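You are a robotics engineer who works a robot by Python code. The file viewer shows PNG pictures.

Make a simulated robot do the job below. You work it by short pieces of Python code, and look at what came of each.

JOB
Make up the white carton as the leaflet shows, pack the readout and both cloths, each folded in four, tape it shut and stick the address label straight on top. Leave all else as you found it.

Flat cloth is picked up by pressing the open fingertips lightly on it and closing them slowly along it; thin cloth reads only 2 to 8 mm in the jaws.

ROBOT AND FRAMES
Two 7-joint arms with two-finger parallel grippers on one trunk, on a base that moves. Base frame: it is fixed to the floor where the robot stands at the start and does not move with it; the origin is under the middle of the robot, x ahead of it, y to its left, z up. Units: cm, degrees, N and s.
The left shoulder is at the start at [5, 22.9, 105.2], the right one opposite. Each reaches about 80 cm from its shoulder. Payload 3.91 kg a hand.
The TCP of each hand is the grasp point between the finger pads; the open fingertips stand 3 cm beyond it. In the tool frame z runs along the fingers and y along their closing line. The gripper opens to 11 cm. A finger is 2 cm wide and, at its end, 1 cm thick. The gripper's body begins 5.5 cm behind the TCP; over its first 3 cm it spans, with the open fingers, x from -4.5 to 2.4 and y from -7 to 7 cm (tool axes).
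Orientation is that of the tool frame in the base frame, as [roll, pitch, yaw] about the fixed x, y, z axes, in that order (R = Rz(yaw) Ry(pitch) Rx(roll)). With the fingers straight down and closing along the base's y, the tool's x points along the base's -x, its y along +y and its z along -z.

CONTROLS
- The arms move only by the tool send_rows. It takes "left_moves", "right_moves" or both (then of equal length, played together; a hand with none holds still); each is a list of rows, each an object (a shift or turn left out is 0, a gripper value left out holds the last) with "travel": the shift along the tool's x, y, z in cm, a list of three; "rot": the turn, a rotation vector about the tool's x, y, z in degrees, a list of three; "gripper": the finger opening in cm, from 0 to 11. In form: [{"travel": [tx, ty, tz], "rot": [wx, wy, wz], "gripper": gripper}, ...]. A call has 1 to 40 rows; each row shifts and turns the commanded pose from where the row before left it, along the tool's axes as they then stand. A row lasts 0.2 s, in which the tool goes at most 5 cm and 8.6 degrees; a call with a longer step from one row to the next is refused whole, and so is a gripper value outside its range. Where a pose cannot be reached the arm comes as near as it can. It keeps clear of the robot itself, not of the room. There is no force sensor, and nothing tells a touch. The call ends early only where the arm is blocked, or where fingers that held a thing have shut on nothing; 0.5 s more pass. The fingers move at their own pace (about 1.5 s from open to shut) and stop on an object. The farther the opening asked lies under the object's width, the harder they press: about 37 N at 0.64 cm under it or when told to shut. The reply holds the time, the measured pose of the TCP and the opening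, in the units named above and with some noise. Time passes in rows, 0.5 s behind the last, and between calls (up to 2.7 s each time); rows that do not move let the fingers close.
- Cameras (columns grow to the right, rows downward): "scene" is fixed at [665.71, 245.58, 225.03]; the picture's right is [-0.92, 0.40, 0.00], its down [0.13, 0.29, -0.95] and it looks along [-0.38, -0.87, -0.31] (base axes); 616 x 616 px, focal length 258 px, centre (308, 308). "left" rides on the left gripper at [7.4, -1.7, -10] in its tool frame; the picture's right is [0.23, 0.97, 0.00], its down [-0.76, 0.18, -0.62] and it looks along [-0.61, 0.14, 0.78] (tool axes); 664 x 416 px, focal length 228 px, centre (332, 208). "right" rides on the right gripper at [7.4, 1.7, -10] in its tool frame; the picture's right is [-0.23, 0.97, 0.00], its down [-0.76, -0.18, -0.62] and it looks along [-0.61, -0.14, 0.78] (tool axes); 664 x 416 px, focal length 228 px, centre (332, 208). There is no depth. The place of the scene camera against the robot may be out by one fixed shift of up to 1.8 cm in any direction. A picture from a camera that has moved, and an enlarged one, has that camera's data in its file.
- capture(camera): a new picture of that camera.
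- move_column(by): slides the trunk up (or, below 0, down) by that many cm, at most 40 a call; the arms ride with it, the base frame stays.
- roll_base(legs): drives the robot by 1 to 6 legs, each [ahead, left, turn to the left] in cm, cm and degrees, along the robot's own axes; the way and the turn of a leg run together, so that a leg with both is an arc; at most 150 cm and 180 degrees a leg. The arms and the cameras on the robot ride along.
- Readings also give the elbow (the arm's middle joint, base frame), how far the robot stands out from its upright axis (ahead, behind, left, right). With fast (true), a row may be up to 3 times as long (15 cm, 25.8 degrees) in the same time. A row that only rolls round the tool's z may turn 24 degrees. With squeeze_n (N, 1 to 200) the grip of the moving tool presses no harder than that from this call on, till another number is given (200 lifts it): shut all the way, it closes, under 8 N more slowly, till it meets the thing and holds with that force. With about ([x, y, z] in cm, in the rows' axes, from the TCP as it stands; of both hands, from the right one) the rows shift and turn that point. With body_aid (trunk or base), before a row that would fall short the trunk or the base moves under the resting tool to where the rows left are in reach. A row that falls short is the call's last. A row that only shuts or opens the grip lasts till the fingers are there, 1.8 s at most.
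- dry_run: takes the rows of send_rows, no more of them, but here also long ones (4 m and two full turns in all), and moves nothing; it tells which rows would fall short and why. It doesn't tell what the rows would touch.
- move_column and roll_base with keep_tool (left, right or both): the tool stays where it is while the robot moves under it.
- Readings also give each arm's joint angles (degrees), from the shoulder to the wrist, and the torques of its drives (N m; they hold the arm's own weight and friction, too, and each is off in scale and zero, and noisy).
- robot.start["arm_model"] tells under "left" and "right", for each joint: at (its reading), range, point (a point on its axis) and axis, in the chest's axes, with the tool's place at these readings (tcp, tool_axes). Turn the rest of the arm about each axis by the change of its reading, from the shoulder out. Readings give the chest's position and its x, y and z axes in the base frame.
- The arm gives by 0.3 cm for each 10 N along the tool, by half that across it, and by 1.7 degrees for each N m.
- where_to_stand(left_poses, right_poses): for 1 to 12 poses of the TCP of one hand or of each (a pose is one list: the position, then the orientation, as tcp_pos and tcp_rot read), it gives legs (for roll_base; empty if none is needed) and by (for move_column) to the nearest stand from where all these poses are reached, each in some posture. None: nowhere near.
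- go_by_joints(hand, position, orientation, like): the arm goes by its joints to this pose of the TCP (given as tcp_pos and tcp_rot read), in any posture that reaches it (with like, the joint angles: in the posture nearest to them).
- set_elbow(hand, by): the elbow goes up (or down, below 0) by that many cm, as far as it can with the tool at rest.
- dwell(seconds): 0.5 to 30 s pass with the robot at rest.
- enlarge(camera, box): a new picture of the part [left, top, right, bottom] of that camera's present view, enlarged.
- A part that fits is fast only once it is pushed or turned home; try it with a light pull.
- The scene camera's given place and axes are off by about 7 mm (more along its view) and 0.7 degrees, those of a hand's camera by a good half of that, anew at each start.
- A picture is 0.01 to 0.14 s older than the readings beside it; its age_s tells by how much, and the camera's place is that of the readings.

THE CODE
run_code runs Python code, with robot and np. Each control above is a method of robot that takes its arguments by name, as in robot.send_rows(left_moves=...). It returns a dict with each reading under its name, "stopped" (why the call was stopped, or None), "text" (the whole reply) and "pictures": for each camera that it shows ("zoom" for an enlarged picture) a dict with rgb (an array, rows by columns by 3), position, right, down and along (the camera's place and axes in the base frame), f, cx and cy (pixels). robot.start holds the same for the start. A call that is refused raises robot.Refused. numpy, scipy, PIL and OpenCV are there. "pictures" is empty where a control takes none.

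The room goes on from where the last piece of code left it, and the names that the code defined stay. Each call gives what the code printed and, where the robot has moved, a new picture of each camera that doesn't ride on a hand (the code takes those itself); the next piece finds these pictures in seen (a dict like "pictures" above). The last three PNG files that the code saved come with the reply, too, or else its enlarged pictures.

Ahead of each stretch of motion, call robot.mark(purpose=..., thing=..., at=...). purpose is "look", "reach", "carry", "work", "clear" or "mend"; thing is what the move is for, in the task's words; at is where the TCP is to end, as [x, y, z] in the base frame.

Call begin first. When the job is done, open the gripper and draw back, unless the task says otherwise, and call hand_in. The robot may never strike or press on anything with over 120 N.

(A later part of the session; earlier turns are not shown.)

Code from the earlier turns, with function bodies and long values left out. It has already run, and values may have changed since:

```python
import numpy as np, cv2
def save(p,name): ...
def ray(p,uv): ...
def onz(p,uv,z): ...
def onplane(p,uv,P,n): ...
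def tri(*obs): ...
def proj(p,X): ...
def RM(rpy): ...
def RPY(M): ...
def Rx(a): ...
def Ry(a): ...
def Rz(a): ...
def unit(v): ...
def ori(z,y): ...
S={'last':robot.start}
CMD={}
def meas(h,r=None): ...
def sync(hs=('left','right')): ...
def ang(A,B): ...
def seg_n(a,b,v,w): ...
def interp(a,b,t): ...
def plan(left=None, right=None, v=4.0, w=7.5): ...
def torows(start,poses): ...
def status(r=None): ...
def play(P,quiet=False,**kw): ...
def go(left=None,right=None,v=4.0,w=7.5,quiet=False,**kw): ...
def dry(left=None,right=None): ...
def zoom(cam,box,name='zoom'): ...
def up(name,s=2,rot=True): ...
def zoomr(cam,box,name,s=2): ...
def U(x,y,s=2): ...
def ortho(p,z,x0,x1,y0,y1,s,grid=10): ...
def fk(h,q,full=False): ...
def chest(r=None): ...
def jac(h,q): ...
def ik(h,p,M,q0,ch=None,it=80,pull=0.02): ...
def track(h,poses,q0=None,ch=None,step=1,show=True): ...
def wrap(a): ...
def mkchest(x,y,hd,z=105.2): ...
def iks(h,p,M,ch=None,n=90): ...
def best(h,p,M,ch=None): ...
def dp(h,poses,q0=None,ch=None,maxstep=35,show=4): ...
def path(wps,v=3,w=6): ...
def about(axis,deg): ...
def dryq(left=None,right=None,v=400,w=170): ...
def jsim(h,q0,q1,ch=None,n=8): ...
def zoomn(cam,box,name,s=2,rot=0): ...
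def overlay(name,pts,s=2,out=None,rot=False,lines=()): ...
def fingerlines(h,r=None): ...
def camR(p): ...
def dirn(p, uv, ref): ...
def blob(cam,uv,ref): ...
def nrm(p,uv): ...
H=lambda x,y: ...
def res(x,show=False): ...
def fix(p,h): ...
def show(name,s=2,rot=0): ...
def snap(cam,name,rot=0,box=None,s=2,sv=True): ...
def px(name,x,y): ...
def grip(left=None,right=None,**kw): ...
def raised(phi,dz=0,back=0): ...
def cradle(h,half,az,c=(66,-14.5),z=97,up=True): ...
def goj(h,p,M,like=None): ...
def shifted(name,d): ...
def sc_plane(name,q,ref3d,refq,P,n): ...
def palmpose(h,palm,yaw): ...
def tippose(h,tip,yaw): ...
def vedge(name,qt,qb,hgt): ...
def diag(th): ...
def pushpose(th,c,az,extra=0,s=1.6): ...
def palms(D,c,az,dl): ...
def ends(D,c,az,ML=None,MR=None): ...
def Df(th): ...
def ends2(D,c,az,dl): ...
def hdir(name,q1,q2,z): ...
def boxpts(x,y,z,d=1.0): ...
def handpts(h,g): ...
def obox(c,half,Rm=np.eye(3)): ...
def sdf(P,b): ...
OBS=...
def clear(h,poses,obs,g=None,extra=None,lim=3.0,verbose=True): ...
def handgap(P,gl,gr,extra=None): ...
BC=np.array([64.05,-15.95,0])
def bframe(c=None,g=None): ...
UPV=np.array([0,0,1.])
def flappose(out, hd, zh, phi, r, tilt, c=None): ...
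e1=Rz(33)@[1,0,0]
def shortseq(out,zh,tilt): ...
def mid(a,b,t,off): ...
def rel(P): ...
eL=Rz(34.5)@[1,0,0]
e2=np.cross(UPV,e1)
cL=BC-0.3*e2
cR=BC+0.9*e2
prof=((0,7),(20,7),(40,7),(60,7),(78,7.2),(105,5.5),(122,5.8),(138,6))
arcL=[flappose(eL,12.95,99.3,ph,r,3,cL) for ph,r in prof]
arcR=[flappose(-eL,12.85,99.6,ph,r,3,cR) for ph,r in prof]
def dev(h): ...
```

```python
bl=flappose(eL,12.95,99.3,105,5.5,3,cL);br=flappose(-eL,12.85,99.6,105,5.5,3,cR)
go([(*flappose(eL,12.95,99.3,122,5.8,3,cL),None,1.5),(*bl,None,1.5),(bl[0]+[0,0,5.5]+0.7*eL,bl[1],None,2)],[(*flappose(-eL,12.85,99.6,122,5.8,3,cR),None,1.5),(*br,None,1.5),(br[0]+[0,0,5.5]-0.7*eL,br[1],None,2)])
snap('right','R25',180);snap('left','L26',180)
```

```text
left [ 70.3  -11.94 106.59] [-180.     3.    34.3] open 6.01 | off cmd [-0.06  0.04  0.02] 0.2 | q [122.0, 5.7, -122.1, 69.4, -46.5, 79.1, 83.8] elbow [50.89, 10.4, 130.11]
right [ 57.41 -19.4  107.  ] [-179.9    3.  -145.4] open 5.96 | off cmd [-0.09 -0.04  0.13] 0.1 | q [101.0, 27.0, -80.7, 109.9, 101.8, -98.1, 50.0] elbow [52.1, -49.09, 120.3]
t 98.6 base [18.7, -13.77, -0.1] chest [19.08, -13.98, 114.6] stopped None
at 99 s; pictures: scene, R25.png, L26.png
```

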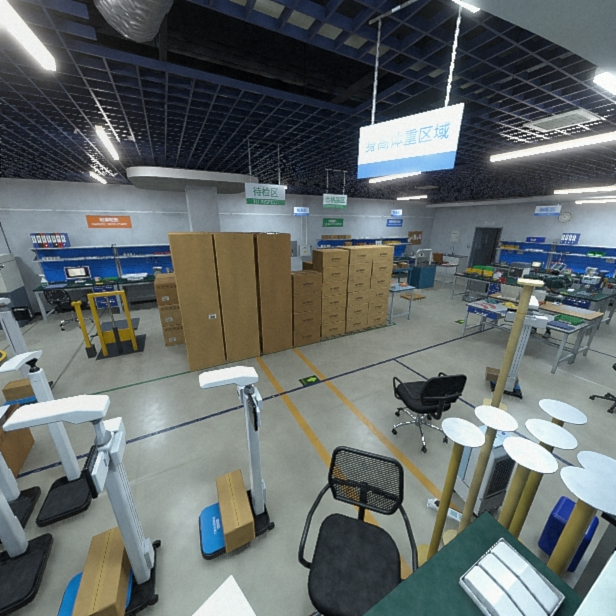

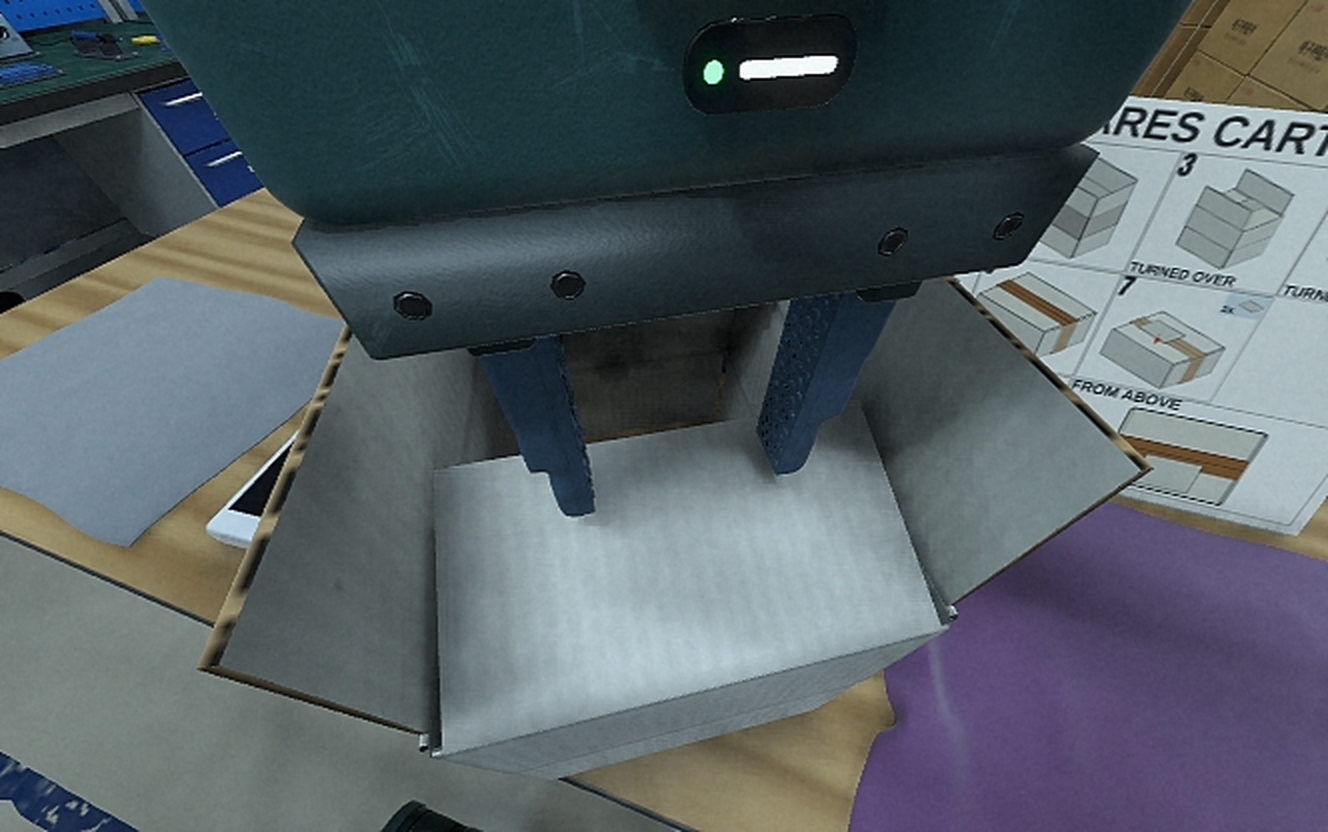

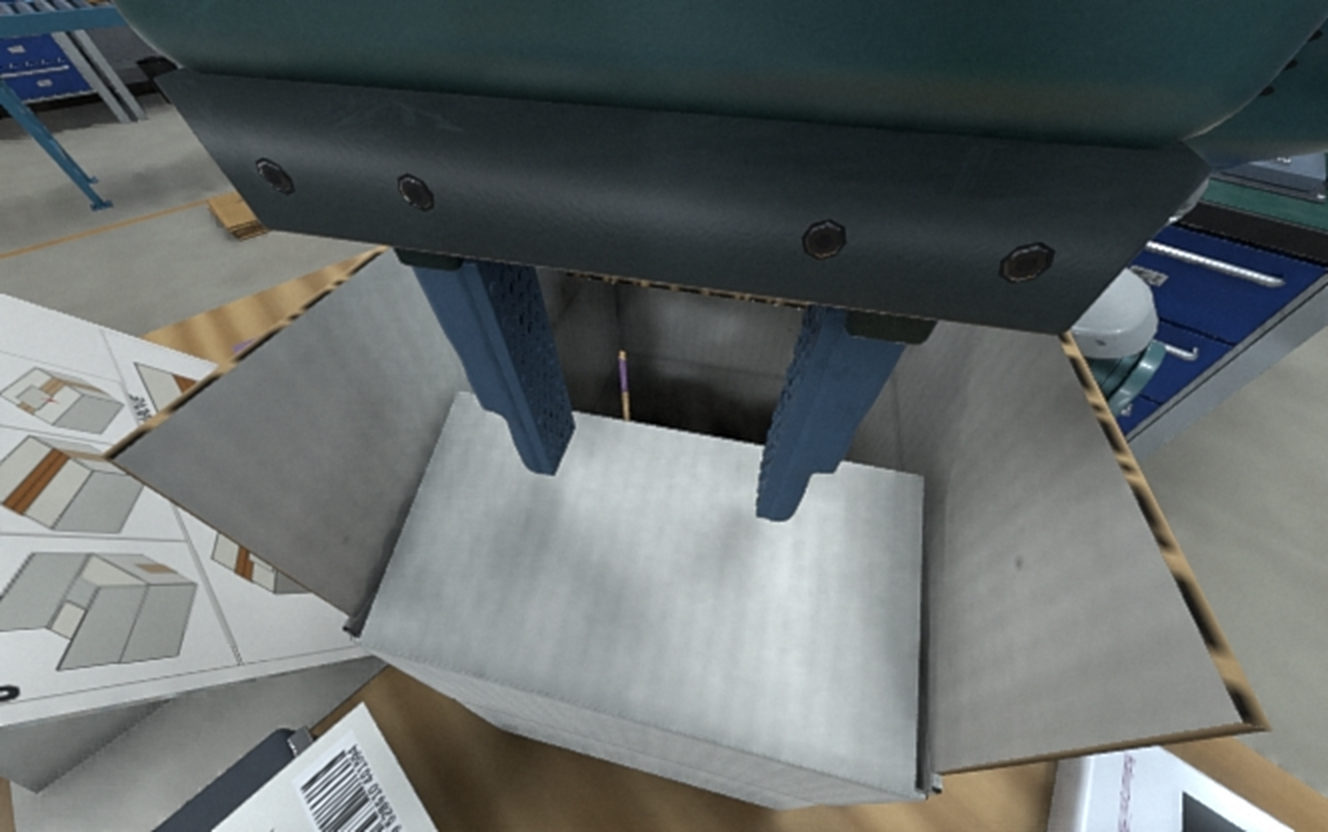

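```python
def flapfit(name,h1,h2,t1,t2,zh):
    a=onz(*px(name,*h1),zh);b=onz(*px(name,*h2),zh);w=np.linalg.norm(a-b);zs=np.arange(zh-9,zh+9,0.02)
    ws=[np.linalg.norm(onz(*px(name,*t1),z)-onz(*px(name,*t2),z)) for z in zs];z=zs[np.argmin(np.abs(np.array(ws)-w))]
    m=(onz(*px(name,*t1),z)+onz(*px(name,*t2),z))/2-(a+b)/2
    print(name,'hinge',a,b,'w %.2f len %.2f angle %.1f'%(w,np.linalg.norm(m),np.degrees(np.arctan2(np.linalg.norm(m[:2]),m[2]))),'hinge dir %.1f flap dir %.1f'%(np.degrees(np.arctan2(*(b-a)[1::-1])),np.degrees(np.arctan2(m[1],m[0]))))
flapfit('L26',(364,640),(918,795),(457,392),(924,476),99.3)
flapfit('R25',(441,753),(944,625),(434,469),(858,400),99.6)
flapfit('L25',(160,484),(1178,731),(443,435),(917,524),99.3)
flapfit('R24',(266,672),(1100,484),(440,518),(866,441),99.6)
flapfit('R23',(352,762),(1046,588),(427,462),(866,391),99.6)
```

```text
L26 hinge [ 79.91 -15.81  99.3 ] [70.34 -1.51 99.3 ] w 17.21 len 8.95 angle 68.0 hinge dir 123.8 flap dir -145.4
R25 hinge [ 47.96 -15.1   99.6 ] [ 57.6  -29.42  99.6 ] w 17.26 len 9.00 angle 69.4 hinge dir -56.1 flap dir 33.8
L25 hinge [ 79.97 -15.96  99.3 ] [70.39 -1.57 99.3 ] w 17.29 len 8.88 angle 133.6 hinge dir 123.6 flap dir -145.1
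R24 hinge [ 47.93 -15.26  99.6 ] [ 57.44 -29.35  99.6 ] w 17.00 len 8.97 angle 133.7 hinge dir -56.0 flap dir 34.1
R23 hinge [ 48.04 -15.22  99.6 ] [ 57.5  -29.25  99.6 ] w 16.92 len 8.79 angle 97.7 hinge dir -56.0 flap dir 33.9
at 99 s; pictures: none, as the robot has not moved
```

```python
print('L near-left flap top',hdir('L26',(1256,727),(1066,337),108.55));print('L far-right top',hdir('L26',(107,458),(386,250),108.55))
print('R near-left flap top',hdir('R25',(205,668),(347,328),108.85));print('R far-right top',hdir('R25',(1147,469),(950,280),108.85))
print('L beads',onz(*px('L26',935,785),99.6),onz(*px('L26',351,626),99.6));print('R beads',onz(*px('R25',425,741),99.9),onz(*px('R25',951,611),99.9))
```

```text
L near-left flap top (array([ 69.69,  -1.48, 108.55]), array([ 62.83,  -5.7 , 108.55]), np.float64(-148.4), np.float64(8.1))
L far-right top (array([ 79.84, -16.59, 108.55]), array([ 73.17, -20.63, 108.55]), np.float64(-148.8), np.float64(7.8))
R near-left flap top (array([ 48.04, -14.66, 108.85]), array([ 55.48,  -9.8 , 108.85]), np.float64(33.1), np.float64(8.9))
R far-right top (array([ 57.95, -29.52, 108.85]), array([ 64.31, -25.79, 108.85]), np.float64(30.3), np.float64(7.4))
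L beads [69.9  -1.38 99.6 ] [ 79.98 -16.36  99.6 ]
R beads [ 48.03 -14.57  99.9 ] [ 58.05 -29.53  99.9 ]
at 99 s; pictures: none, as the robot has not moved
```

```python
BC=np.array([64.0,-15.46,0]);BG=31.3;_,e1,e2=bframe()
def plates(zh=99.6,sl=68,ll=0,lr=0):
    o={'body':obox([BC[0],BC[1],90.2],[13.1,9.2,9.4],Rz(BG))}
    for nm,out,hd,half,phi in(('sF',e1,12.9,8.6,sl),('sN',-e1,12.9,8.6,sl),('lL',e2,9.02,12.8,ll),('lR',-e2,9.02,12.8,lr)):
        s,c_=np.sin(np.radians(phi)),np.cos(np.radians(phi));f=-out*s+UPV*c_;n=out*c_+UPV*s
        o[nm]=obox(BC+out*hd+UPV*zh+f*4.55,[4.55,half,0.15],np.stack([f,np.cross(n,f),n],1))
    return o
MH=ori([0,0,-1],np.cross([0,0,-1],-e2));print(MH[:,0])
hold0=BC-3.5*e2+UPV*107.3;hold1=BC-3.5*e2+UPV*102.0
preL=flappose(e2,11.2,99.5,0,7.5,40)
arcL=[flappose(e2,9.02,99.5,ph,7.5,40) for ph in(0,15,30,45,60,75,86)]
pl_,Ml_=CMD['left'];pr_,Mr_=CMD['right']
wl=[(pl_+[0,0,5.5]+1.5*e2,interp(CMD['left'],preL,0.15)[1],None),(BC+12.5*e2+3*e1+UPV*113,interp(CMD['left'],preL,0.8)[1],None),(*preL,None),(None,None,None)]
wr=[(pr_+[0,0,0.6],interp(CMD['right'],(hold0,MH),0.15)[1],11.0),(hold0-3*e1,interp(CMD['right'],(hold0,MH),0.8)[1],None),(hold0,MH,None)]
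P=plan(wl,wr)
for h in P: clear(h,P[h],dict(OBS,**plates()))
handgap(P,6,11)
dryq(wl+[(None,None,None)]+[(*a,None) for a in arcL],wr+[(None,None,None),(hold1,MH,None)])
handgap({'left':arcL,'right':[(hold1,MH)]*7},6,11)
for ph in(0,30,45,60,86): clear('right',[(hold1,MH)],plates(99.6,97,ph),g=11)
```

```text
[ 0.52 -0.85  0.  ]
left clearance {('finger', 'lL'): (0.1, 5)} of 15
right clearance {('finger', 'sN'): (1.3, 0), ('finger', 'lL'): (1.6, 0), ('finger', 'lR'): (1.3, 5), ('finger', 'sF'): (1.2, 12)} of 15
hand to hand (6.2, 3)
DRY: left hand would fall short: row 3, 4, 5 (row 3: joint 3, 7 at its end (1 is at the shoulder); short by 0.5 cm and 2.0 degrees; another posture of the arm reaches the last pose; with body_aid the robot looks for a place from which the rows are in reach)
hand to hand (1.8, 6)
right clearance {('finger', 'body'): (-0.6, 0), ('finger', 'sF'): (0.0, 0), ('finger', 'sN'): (0.0, 0), ('body', 'lR'): (2.8, 0), ('cam', 'lR'): (2.1, 0)} of 1
right clearance {('finger', 'body'): (-0.6, 0), ('finger', 'sF'): (0.0, 0), ('finger', 'sN'): (0.0, 0), ('body', 'lR'): (2.8, 0), ('cam', 'lR'): (2.1, 0)} of 1
right clearance {('finger', 'body'): (-0.6, 0), ('finger', 'sF'): (0.0, 0), ('finger', 'sN'): (0.0, 0), ('body', 'lL'): (2.2, 0), ('body', 'lR'): (2.8, 0), ('cam', 'lR'): (2.1, 0)} of 1
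right clearance {('finger', 'body'): (-0.6, 0), ('finger', 'sF'): (0.0, 0), ('finger', 'sN'): (0.0, 0), ('body', 'lR'): (2.8, 0), ('cam', 'lR'): (2.1, 0)} of 1
right clearance {('finger', 'body'): (-0.6, 0), ('finger', 'sF'): (0.0, 0), ('finger', 'sN'): (0.0, 0), ('finger', 'lL'): (2.4, 0), ('body', 'lR'): (2.8, 0), ('cam', 'lR'): (2.1, 0)} of 1
at 99 s; pictures: scene
```

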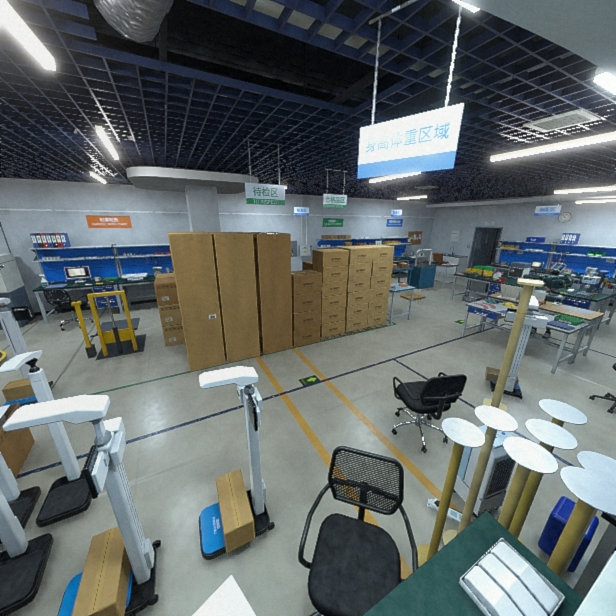

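```python
def flappose2(out,hd,zh,phi,r,tilt,xdir,c=None,hw=0.85):
    z=-UPV*np.cos(np.radians(tilt))-out*np.sin(np.radians(tilt));M=ori(z,np.cross(z,xdir))
    s,c_=np.sin(np.radians(phi)),np.cos(np.radians(phi));f=-out*s+UPV*c_;n=out*c_+UPV*s
    contact=(BC if c is None else c)+out*hd+UPV*zh+r*f+0.15*n
    side=-np.clip(M[:,1]@n*4,-1,1)
    return contact-side*hw*M[:,1]-3*M[:,2],M
preL=flappose2(e2,11.2,99.5,0,7.5,45,e1)
arcL=[flappose2(e2,9.02,99.5,ph,7.5,45,e1) for ph in(0,15,30,45,60,75,86)]
wl=[(pl_+[0,0,7.3]+1.0*e2,interp(CMD['left'],preL,0.1)[1],0.0),(BC+13*e2+3*e1+UPV*113.5,interp(CMD['left'],preL,0.8)[1],None),(*preL,None)]
wr=[(pr_+[0,0,0.6],interp(CMD['right'],(hold0,MH),0.2)[1],11.0),(hold0-3*e1,interp(CMD['right'],(hold0,MH),0.8)[1],None),(hold0,MH,None)]
P=plan(wl,wr)
for h in P: clear(h,P[h],dict(OBS,**plates()))
handgap(P,3,11)
dryq(wl+[(None,None,None)]+[(*a,None) for a in arcL],wr+[(hold1,MH,None)])
handgap({'left':arcL,'right':[(hold1,MH)]*7},0,11)
```

```text
left clearance {('finger', 'lL'): (1.8, 11)} of 13
right clearance {('finger', 'sN'): (1.2, 1), ('finger', 'lL'): (1.6, 0), ('finger', 'lR'): (1.4, 4), ('finger', 'sF'): (1.2, 11)} of 13
hand to hand (2.4, 4)
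DRY: every row is in reach
hand to hand (1.0, 6)
at 99 s; pictures: scene
```

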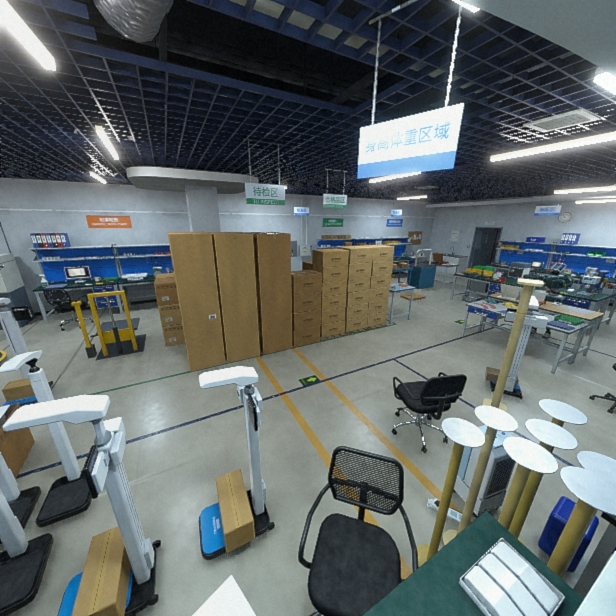

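```python
MH=about(e1,7)@ori([0,0,-1],np.cross([0,0,-1],-e2));print(MH[:,2]@e2)
hold0=BC-3.5*e2+UPV*104.5-3*MH[:,2];hold1=BC-3.5*e2+UPV*99.15-3*MH[:,2]
arcL=[flappose2(e2,9.02,99.5,ph,r_,45,e1) for ph,r_ in((0,7.5),(15,7.5),(30,7.5),(45,7.5),(60,7.2),(75,6.8),(85,6.5))]
wr=[(pr_+[0,0,0.6],interp(CMD['right'],(hold0,MH),0.1)[1],None),(hold0-5*e1,interp(CMD['right'],(hold0,MH),0.75)[1],11.0),(hold0,MH,None)]
P=plan(wl,wr)
for h in P: clear(h,P[h],dict(OBS,**plates()))
handgap(P,3,11);handgap({'left':arcL,'right':[(hold1,MH)]*7},0,11);clear('right',[(hold1,MH)],plates(99.6,97,45),g=11)
robot.mark(purpose='reach',thing='bottom flaps of the carton',at=[float(x) for x in hold1])
play(P)
snap('right','R26',180);snap('left','L27',90,s=1.5)
```

```text
0.12186934340514749
left clearance {('finger', 'lL'): (1.8, 11)} of 13
right clearance {('finger', 'sN'): (1.2, 3), ('finger', 'lL'): (2.2, 2), ('finger', 'lR'): (0.8, 6), ('finger', 'sF'): (1.2, 11)} of 13
hand to hand (4.1, 3)
hand to hand (3.4, 4)
right clearance {('finger', 'body'): (-0.6, 0), ('finger', 'sF'): (0.1, 0), ('finger', 'sN'): (0.1, 0), ('body', 'lR'): (1.7, 0), ('cam', 'lR'): (2.1, 0)} of 1
left [ 56.64  -3.4  108.54] [135.2  -0.2  31.1] open 0.0 | off cmd [-0.05  0.04  0.02] 0.3 | q [135.9, 59.5, -123.4, 135.8, -80.0, 36.3, 104.9] elbow [36.69, 34.77, 126.38]
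right [ 65.91 -18.83 107.54] [179.8   7.1 -58.4] open 10.93 | off cmd [-0.1  -0.07  0.06] 0.4 | q [95.3, 21.2, -76.2, 85.8, 100.0, -102.1, -54.3] elbow [53.6, -46.2, 118.0]
t 101.7 base [18.7, -13.77, -0.1] chest [19.06, -13.97, 114.77] stopped None
at 102 s; pictures: scene, R26.png, L27.png
```

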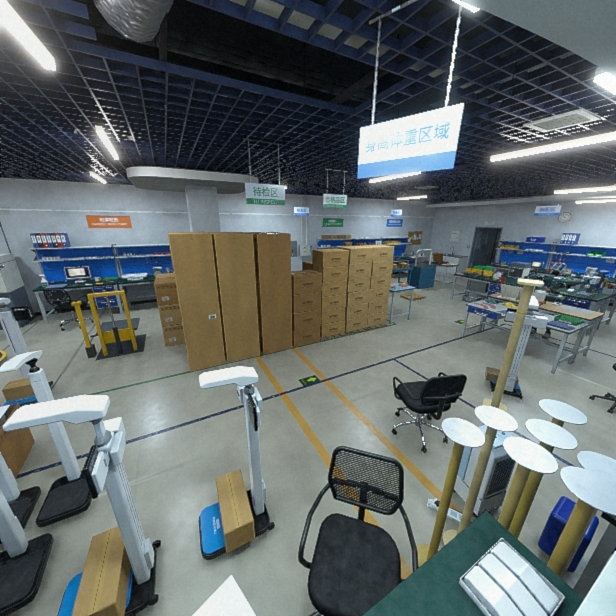

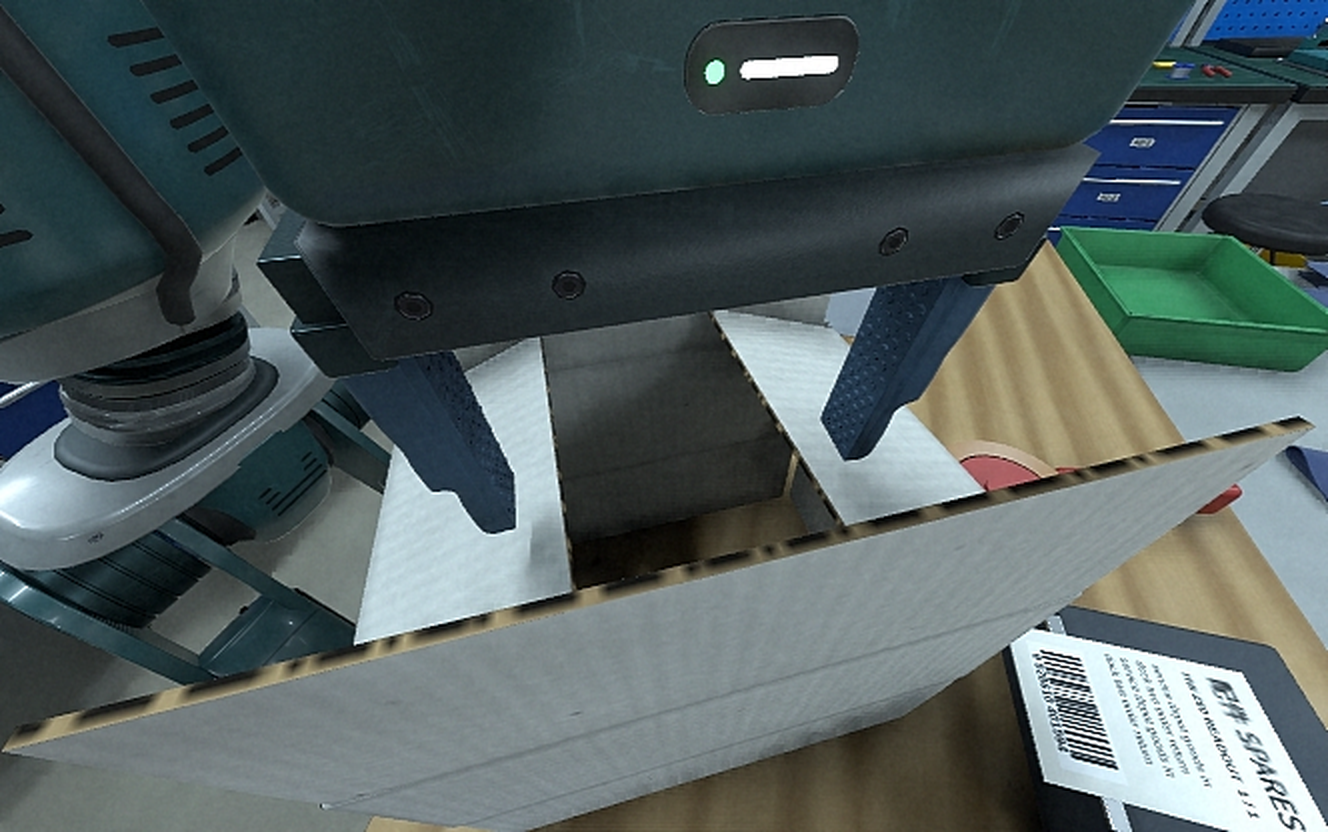

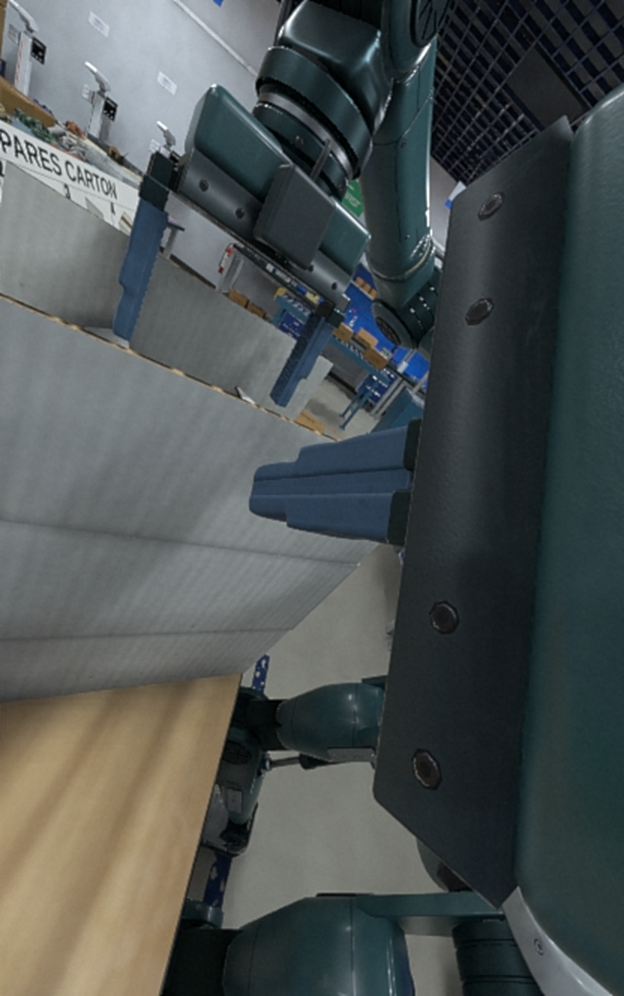

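```python
def rel(P): 
    d=np.array(P)-BC;return np.array([d@e1,d@e2,P[2]])
a=[rel(onz(*px('R26',*q),103.2)) for q in[(541,338),(571,590),(716,315),(843,524)]];print(a)
print('long flap top',rel(onz(*px('R26',3,750),108.85)),rel(onz(*px('R26',1313,427),108.85)))
off=(a[1][0]+a[3][0])/2;print('offset',off)
hold1=BC-3.5*e2+np.clip(off,-0.8,0.8)*e1+UPV*99.15-3*MH[:,2]
robot.mark(purpose='work',thing='fold the long bottom flaps',at=[float(x) for x in arcL[-1][0]])
go([(None,None,None)]+[(*q,None,1.2) for q in arcL[:3]],[(hold1,MH,None,1.2)])
snap('right','R27',180);snap('left','L28',90,s=1.5)
```

```text
[array([ -4.76,   7.64, 103.2 ]), array([ -4.26,  -6.28, 103.2 ]), array([  4.63,   7.38, 103.2 ]), array([  4.92,  -6.1 , 103.2 ])]
long flap top [-11.87  -9.6  108.85] [ 13.46  -9.16 108.85]
offset 0.33217948934268327
left [ 59.71  -8.41 107.96] [134.9  -0.5  31.1] open 0.0 | off cmd [-0.07  0.11  0.37] 0.5 | q [132.1, 45.5, -122.4, 128.7, -85.7, 30.1, 114.8] elbow [41.71, 29.91, 129.3]
right [ 66.19 -18.65 102.32] [-180.     6.9  -58.7] open 10.93 | off cmd [-0.1  -0.06  0.19] 0.1 | q [90.0, 22.0, -78.4, 87.8, 95.3, -97.7, -54.4] elbow [53.59, -46.58, 115.08]
t 104.3 base [18.7, -13.77, -0.1] chest [19.01, -13.96, 114.69] stopped None
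at 104 s; pictures: scene, R27.png, L28.png
```

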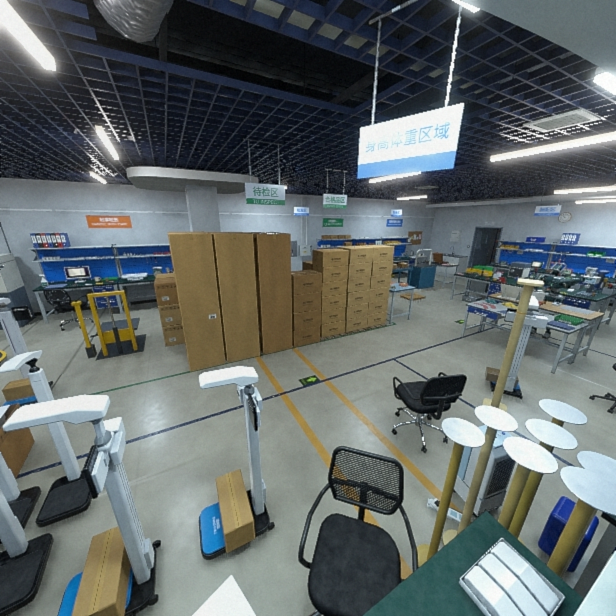

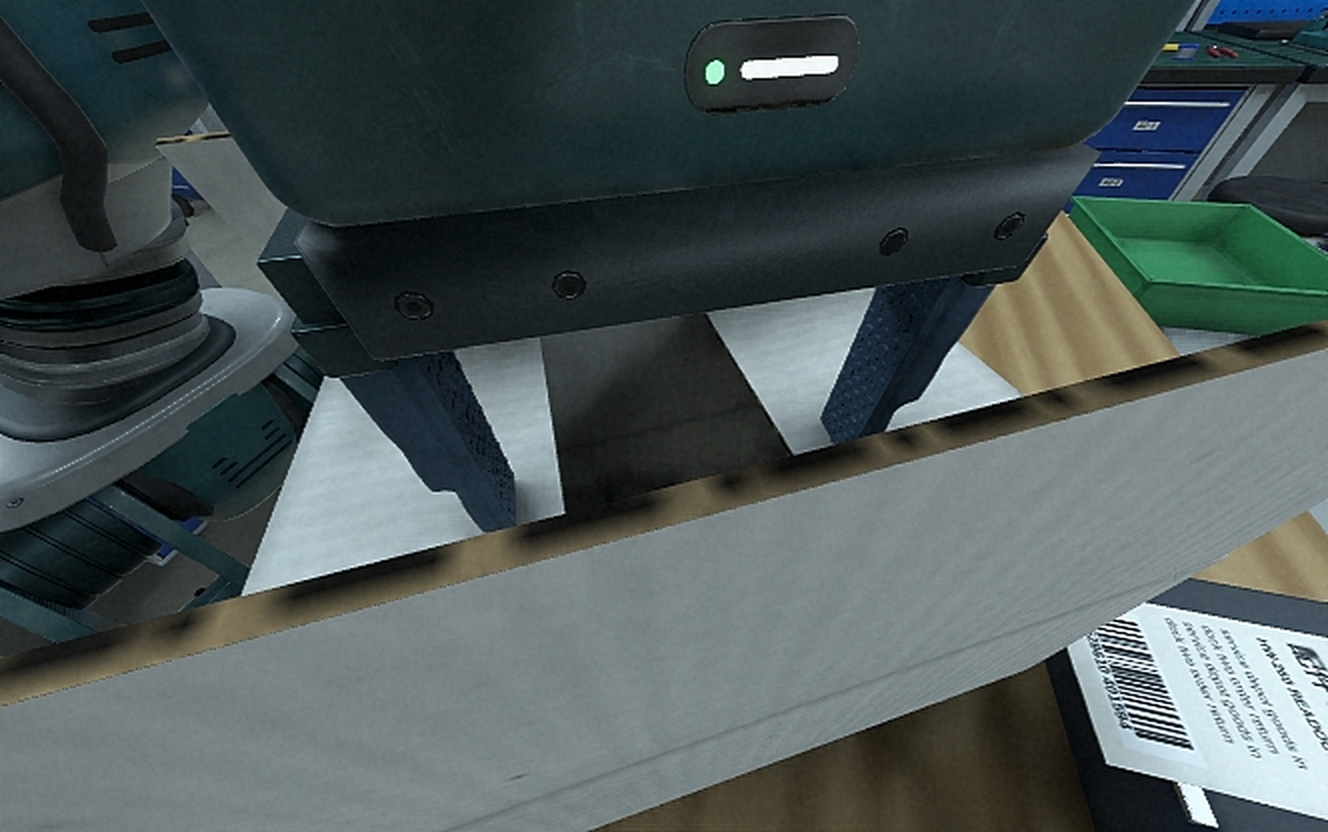

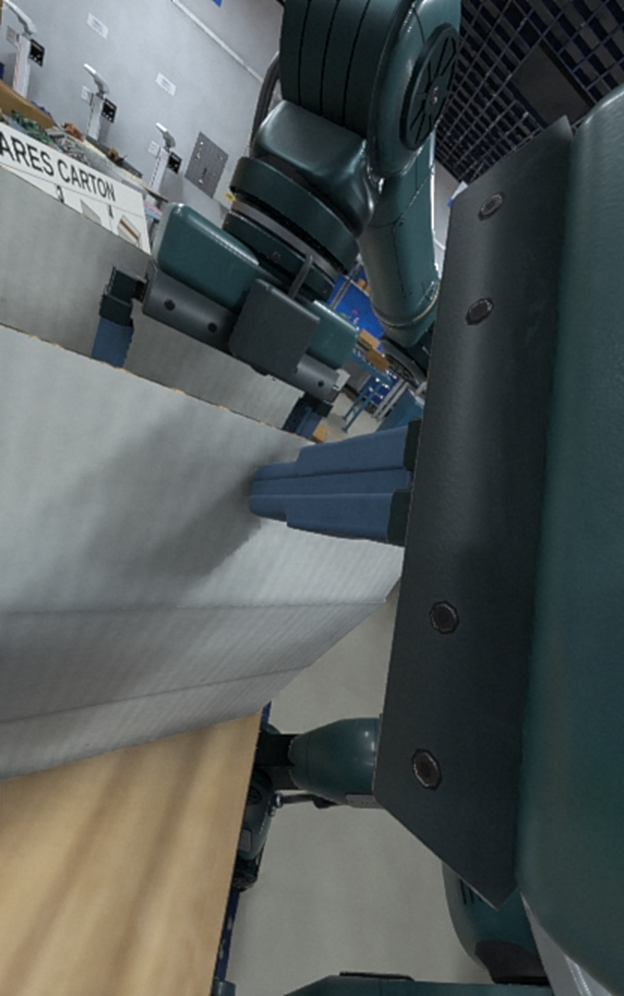

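```python
print('far flap top',rel(onz(*px('R27',0,707),108.85)),rel(onz(*px('R27',1327,350),108.85)))
print('near flap corner',rel(onz(*px('R27',156,141),107.9)),rel(onz(*px('R27',156,141),108.4)))
print('L hinge',rel(onz(*px('L28',0,612),99.5)),rel(onz(*px('L28',385,600),99.5)),'before',rel(onz(*px('L27',0,520),99.5)),rel(onz(*px('L27',360,563),99.5)))
print('L bottom',rel(onz(*px('L28',0,780),80.6)),rel(onz(*px('L28',262,708),80.6)),'before',rel(onz(*px('L27',0,702),80.6)),rel(onz(*px('L27',240,674),80.6)))
print('L lower crease',rel(onz(*px('L28',0,720),89.7)),rel(onz(*px('L28',310,665),89.7)),'before',rel(onz(*px('L27',0,640),89.7)),rel(onz(*px('L27',290,629),89.7)))
print(S['last']['left_joint torques'])
```

```text
far flap top [ -5.6  -11.58 108.85] [  4.62 -10.98 108.85]
near flap corner [-14.51   6.92 107.9 ] [-12.84   4.22 108.4 ]
L hinge [ 7.68  7.77 99.5 ] [-13.37   6.6   99.5 ] before [ 8.51  9.16 99.5 ] [-13.61   8.71  99.5 ]
L bottom [ 5.77  7.94 80.6 ] [-13.53   6.68  80.6 ] before [ 6.59  9.09 80.6 ] [-12.32   9.01  80.6 ]
L lower crease [ 6.73  7.68 89.7 ] [-13.19   6.71  89.7 ] before [ 7.49  9.26 89.7 ] [-12.82   9.03  89.7 ]
[4.53, -3.46, 4.64, -0.82, -0.53, -0.39, 0.15]
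at 104 s; pictures: none, as the robot has not moved
```

```python
BC=BC-1.78*e2+0.1*e1;BG=34.0;_,e1,e2=bframe()
arcL=[flappose2(e2,9.02,99.5,ph,r_,45,e1) for ph,r_ in((24,6.75),(34,6.6),(45,5.9),(56,5.3),(68,5.3),(78,5.3))]
print(CMD['left'][0],[q[0] for q in arcL])
go([(*q,None,0.9) for q in arcL])
snap('right','R28',180);snap('left','L29',90,s=1.5)
```

```text
[ 59.78  -8.52 107.59] [array([ 59.9 ,  -9.36, 107.25]), array([ 60.52, -10.27, 106.72]), array([ 61.05, -11.06, 105.9 ]), array([ 61.45, -11.65, 105.17]), array([ 61.83, -12.22, 104.35]), array([ 62.  , -12.46, 103.47])]
left [ 62.01 -12.4  104.27] [134.   -0.6  34. ] open 0.0 | off cmd [0.01 0.06 0.8 ] 1.2 | q [124.9, 35.1, -122.7, 124.2, -106.7, 26.9, 136.9] elbow [46.2, 25.39, 128.9]
right [ 66.14 -18.57 102.34] [-179.9    7.1  -58.5] open 10.93 | off cmd [-0.15  0.02  0.21] 0.2 | q [90.0, 22.0, -78.3, 87.8, 95.5, -97.6, -54.6] elbow [53.59, -46.58, 115.08]
t 107.1 base [18.7, -13.77, -0.1] chest [18.98, -13.95, 114.67] stopped None
at 107 s; pictures: scene, R28.png, L29.png
```

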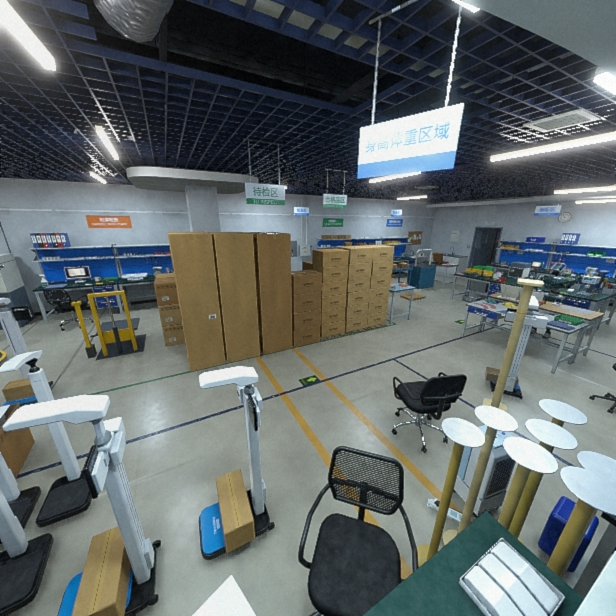

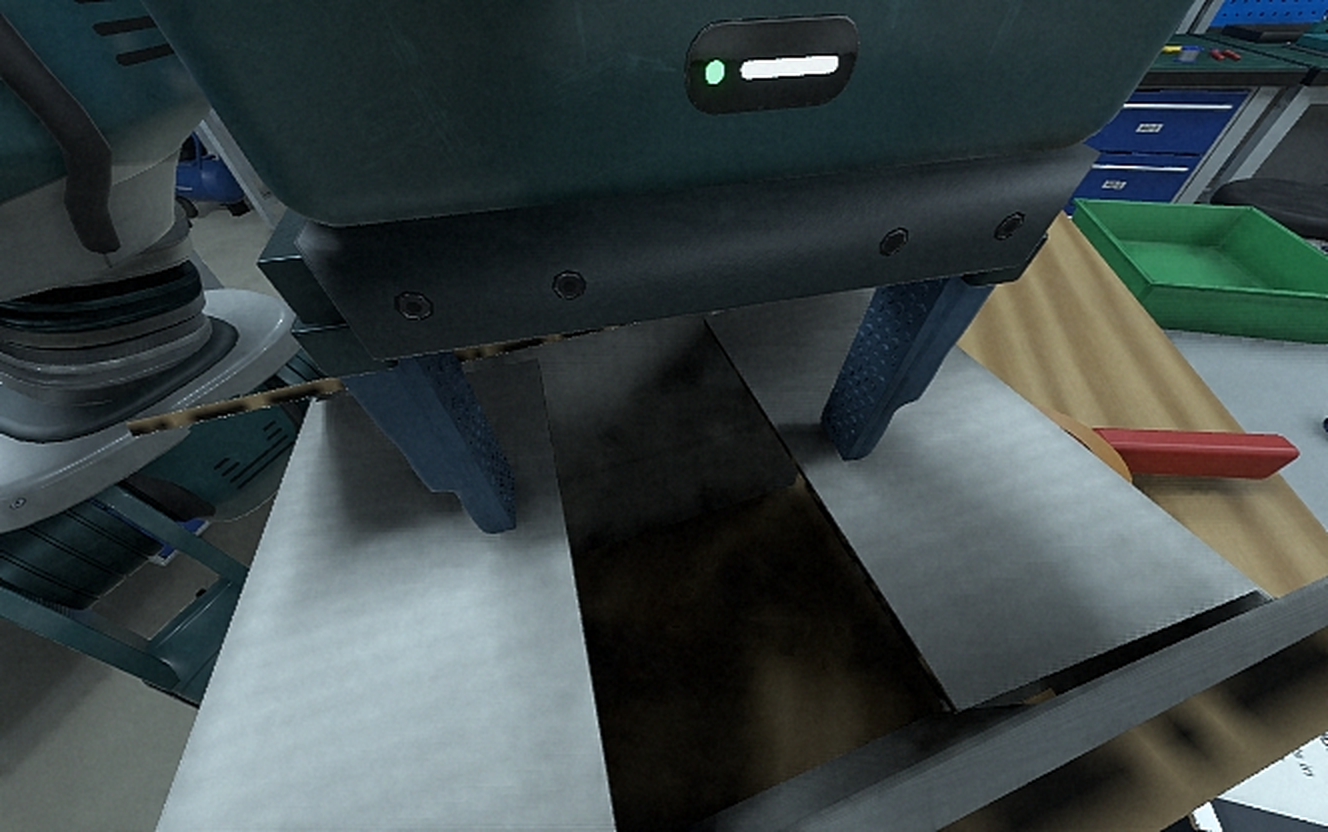

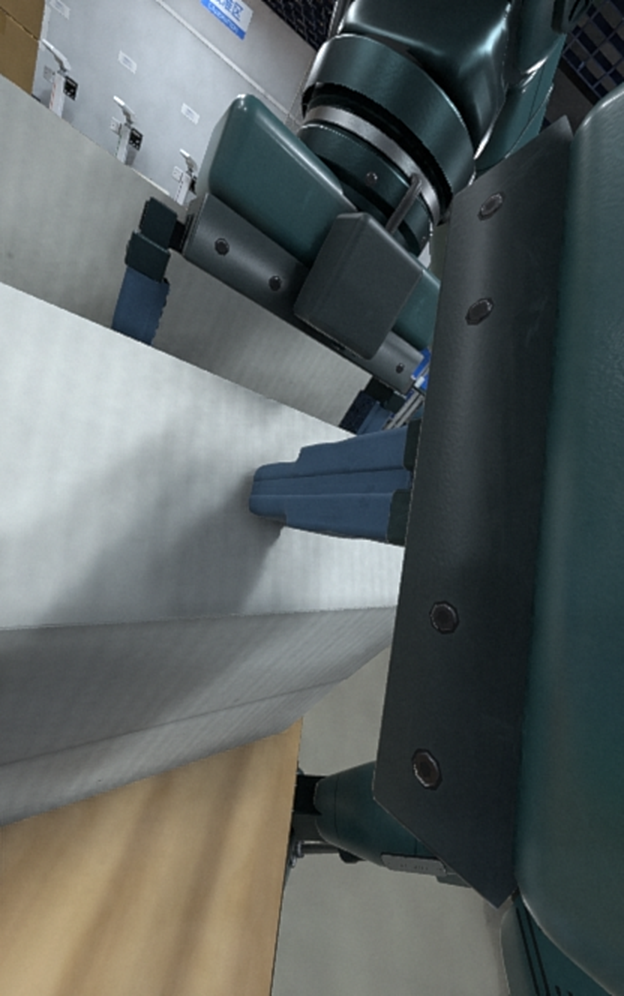

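```python
print('L hinge',rel(onz(*px('L29',0,630),99.6)),rel(onz(*px('L29',395,607),99.6)))
print('L lower crease',rel(onz(*px('L29',0,763),89.7)),rel(onz(*px('L29',345,679),89.7)),'bottom',rel(onz(*px('L29',0,826),80.6)),rel(onz(*px('L29',300,722),80.6)))
for z in(102,103,104,105): print(z,'tip L',rel(onz(*px('L29',0,283),z)),rel(onz(*px('L29',355,432),z)),'tip R',rel(onz(*px('R28',130,424),z+0.3)),rel(onz(*px('R28',600,326),z+0.3)))
print('short far flap corner',rel(onz(*px('R28',952,708),99.1)),rel(onz(*px('R28',1260,590),99.7)))
p,M=meas('left');print('left tip',rel(p+3*M[:,2]));p,M=meas('right');print('right tip',rel(p+3*M[:,2]))
print(S['last']['left_joint torques'])
def jt(h,r=None):
    r=r or S['last'];P,M,J,pts=jac(h,r[h+'_joint angles']);J=J.copy();J[:3]/=100;return J
print(jt('left').T[:,:3]*10)
snap('scene','S6',0,box=[520,285,560,320],s=1.8)
```

```text
L hinge [ 7.57  7.63 99.6 ] [-8.06  6.71 99.6 ]
L lower crease [ 6.61  7.5  89.7 ] [-12.67   6.38  89.7 ] bottom [ 5.66  7.71 80.6 ] [-14.56   6.21  80.6 ]
102 tip L [ 10.87  -7.29 102.  ] [-12.48  -9.32 102.  ] tip R [-15.76   2.35 102.3 ] [ -1.51   3.28 102.3 ]
103 tip L [ 10.4   -4.53 103.  ] [ -9.81  -6.29 103.  ] tip R [-14.37   0.91 103.3 ] [ -1.65   1.74 103.3 ]
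104 tip L [  9.94  -1.77 104.  ] [ -7.15  -3.26 104.  ] tip R [-12.98  -0.53 104.3 ] [ -1.79   0.2  104.3 ]
105 tip L [  9.47   0.99 105.  ] [ -4.49  -0.23 105.  ] tip R [-11.58  -1.98 105.3 ] [ -1.93  -1.34 105.3 ]
short far flap corner [  4.13 -10.06  99.1 ] [ 13.24 -10.02  99.7 ]
left tip [  0.07   3.27 102.19]
right tip [ 0.04 -1.62 99.36]
[2.54, -2.73, 1.29, 1.1, 0.58, 0.52, 0.13]
[[ 1.05  0.    3.8 ]
 [ 1.76  2.52  1.23]
 [-0.4  -2.48  3.63]
 [-4.38 -0.81 -1.56]
 [-0.73  0.04 -0.46]
 [ 0.65  1.53 -0.92]
 [-0.   -0.   -0.  ]]
at 107 s; pictures: S6.png
```

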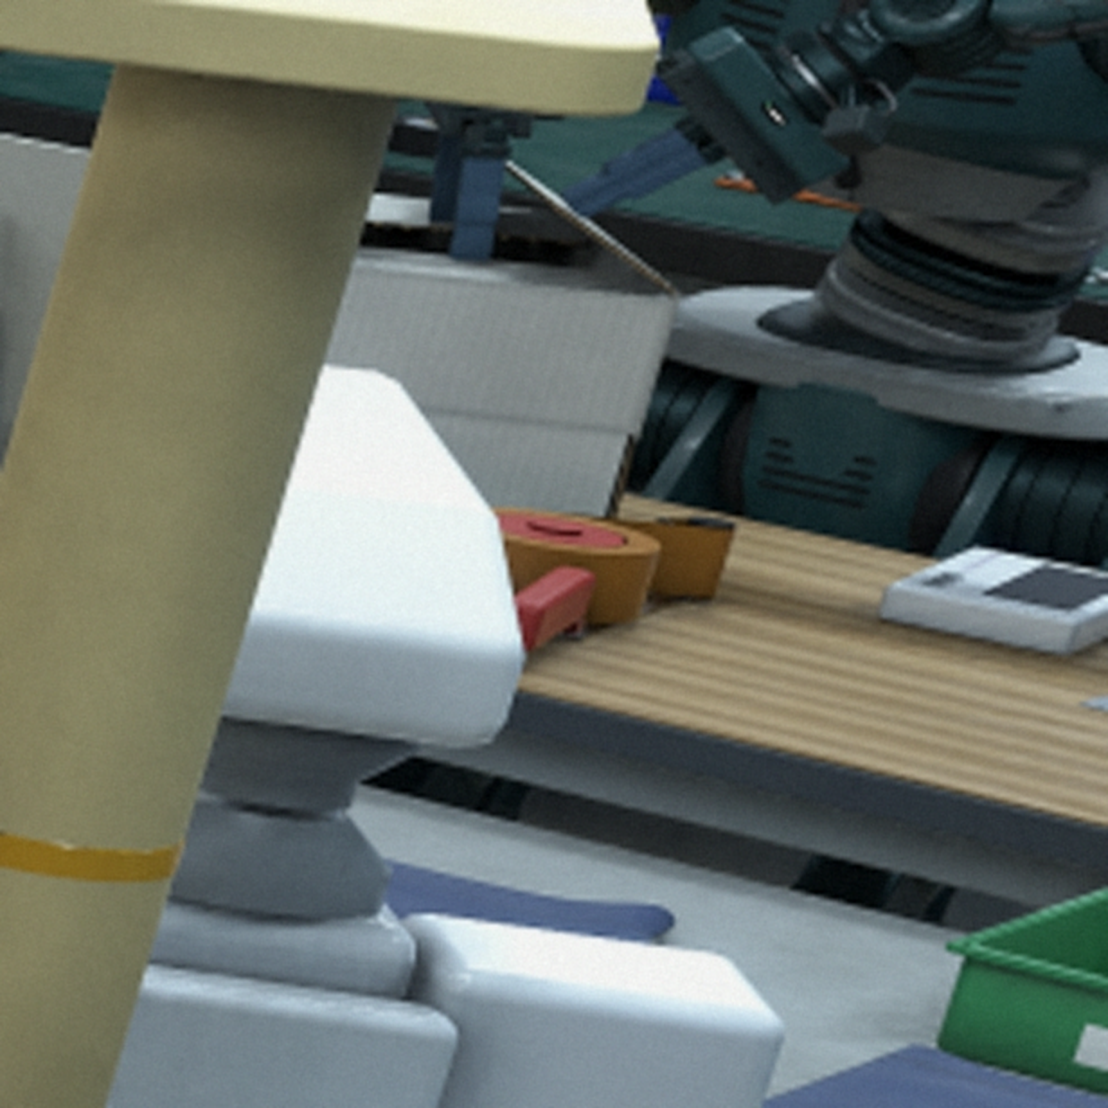

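```python
BC=BC-1.85*e2;BG=37.3;_,e1,e2=bframe();print(BC)
pr_,Mr_=CMD['right']
preR=flappose(-e2,11.3,99.8,0,7.5,40)
aL=[flappose2(e2,9.02,99.6,ph,4.3,45,e1) for ph in(62,75,88)];print(CMD['left'][0],[q[0] for q in aL])
wr=[(pr_-1.6*e2+[0,0,0.8],Mr_,None,1.0),(pr_-2.2*e2+[0,0,11.5],Mr_,6.0),(BC-13*e2+UPV*113,interp(CMD['right'],preR,0.8)[1],None),(*preR,None)]
wl=[(*aL[0],None),(*aL[1],None),(*aL[2],None)]
P=plan(wl,wr);clear('right',P['right'][2:],dict(OBS,**plates(99.8,88,70,0)),g=11);handgap(P,0,11)
arcR=[flappose(-e2,9.02,99.8,ph,r_,40) for ph,r_ in((0,7.5),(15,7.4),(30,7.3),(45,7.2),(60,5.4),(75,5.3),(88,5.3))]
handgap({'left':[aL[-1]]*7,'right':arcR},0,6)
dryq(wl,wr+[(*q,None) for q in arcR])
```

```text
[ 66.04 -18.46   0.  ]
[ 62.   -12.46 103.47] [array([ 61.92, -13.04, 104.47]), array([ 62.15, -13.35, 103.58]), array([ 62.26, -13.49, 102.62])]
right clearance {('finger', 'lL'): (1.0, 0), ('finger', 'lR'): (1.3, 5)} of 9
hand to hand (3.4, 0)
hand to hand (6.0, 6)
DRY: every row is in reach
at 107 s; pictures: scene
```

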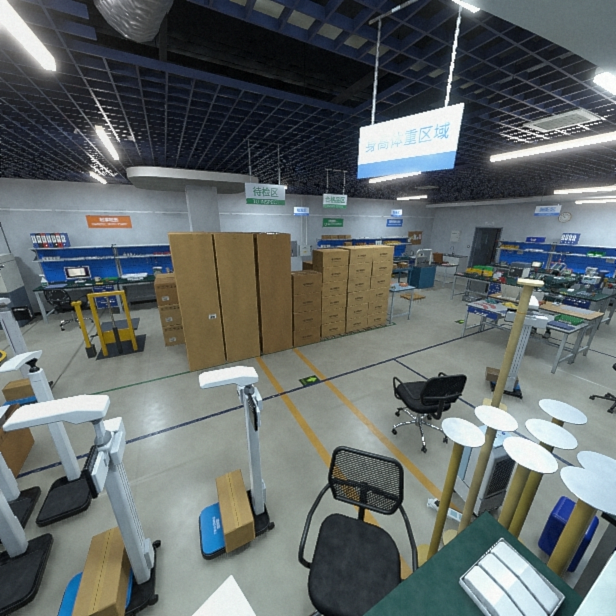

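```python
aL=[flappose2(e2,9.02,99.6,ph,3.9,45,e1) for ph in(64,75,86)]
wl=[(*aL[0],None),(*aL[1],None),(*aL[2],None)]
robot.mark(purpose='work',thing='fold the long bottom flaps',at=[float(x) for x in arcR[-1][0]])
go(wl,wr)
print(S['last']['left_joint torques'])
snap('right','R29',180);snap('left','L30',90,s=1.5)
```

```text
left [ 62.03 -13.04 103.29] [134.2  -0.2  37.3] open 0.0 | off cmd [0.02 0.12 0.55] 0.8 | q [119.9, 34.7, -118.5, 124.7, -114.0, 32.6, 144.9] elbow [47.51, 25.2, 127.09]
right [ 74.51 -29.68 109.1 ] [-179.5   39.8  -52. ] open 5.96 | off cmd [-0.11  0.03  0.14] 0.6 | q [93.0, 21.9, -73.0, 40.9, 119.0, -112.9, -96.2] elbow [53.51, -46.59, 116.81]
t 109.8 base [18.7, -13.77, -0.1] chest [19.02, -13.96, 114.7] stopped None
[4.11, -2.65, 2.88, 0.18, 0.1, 0.1, 0.14]
at 110 s; pictures: scene, R29.png, L30.png
```

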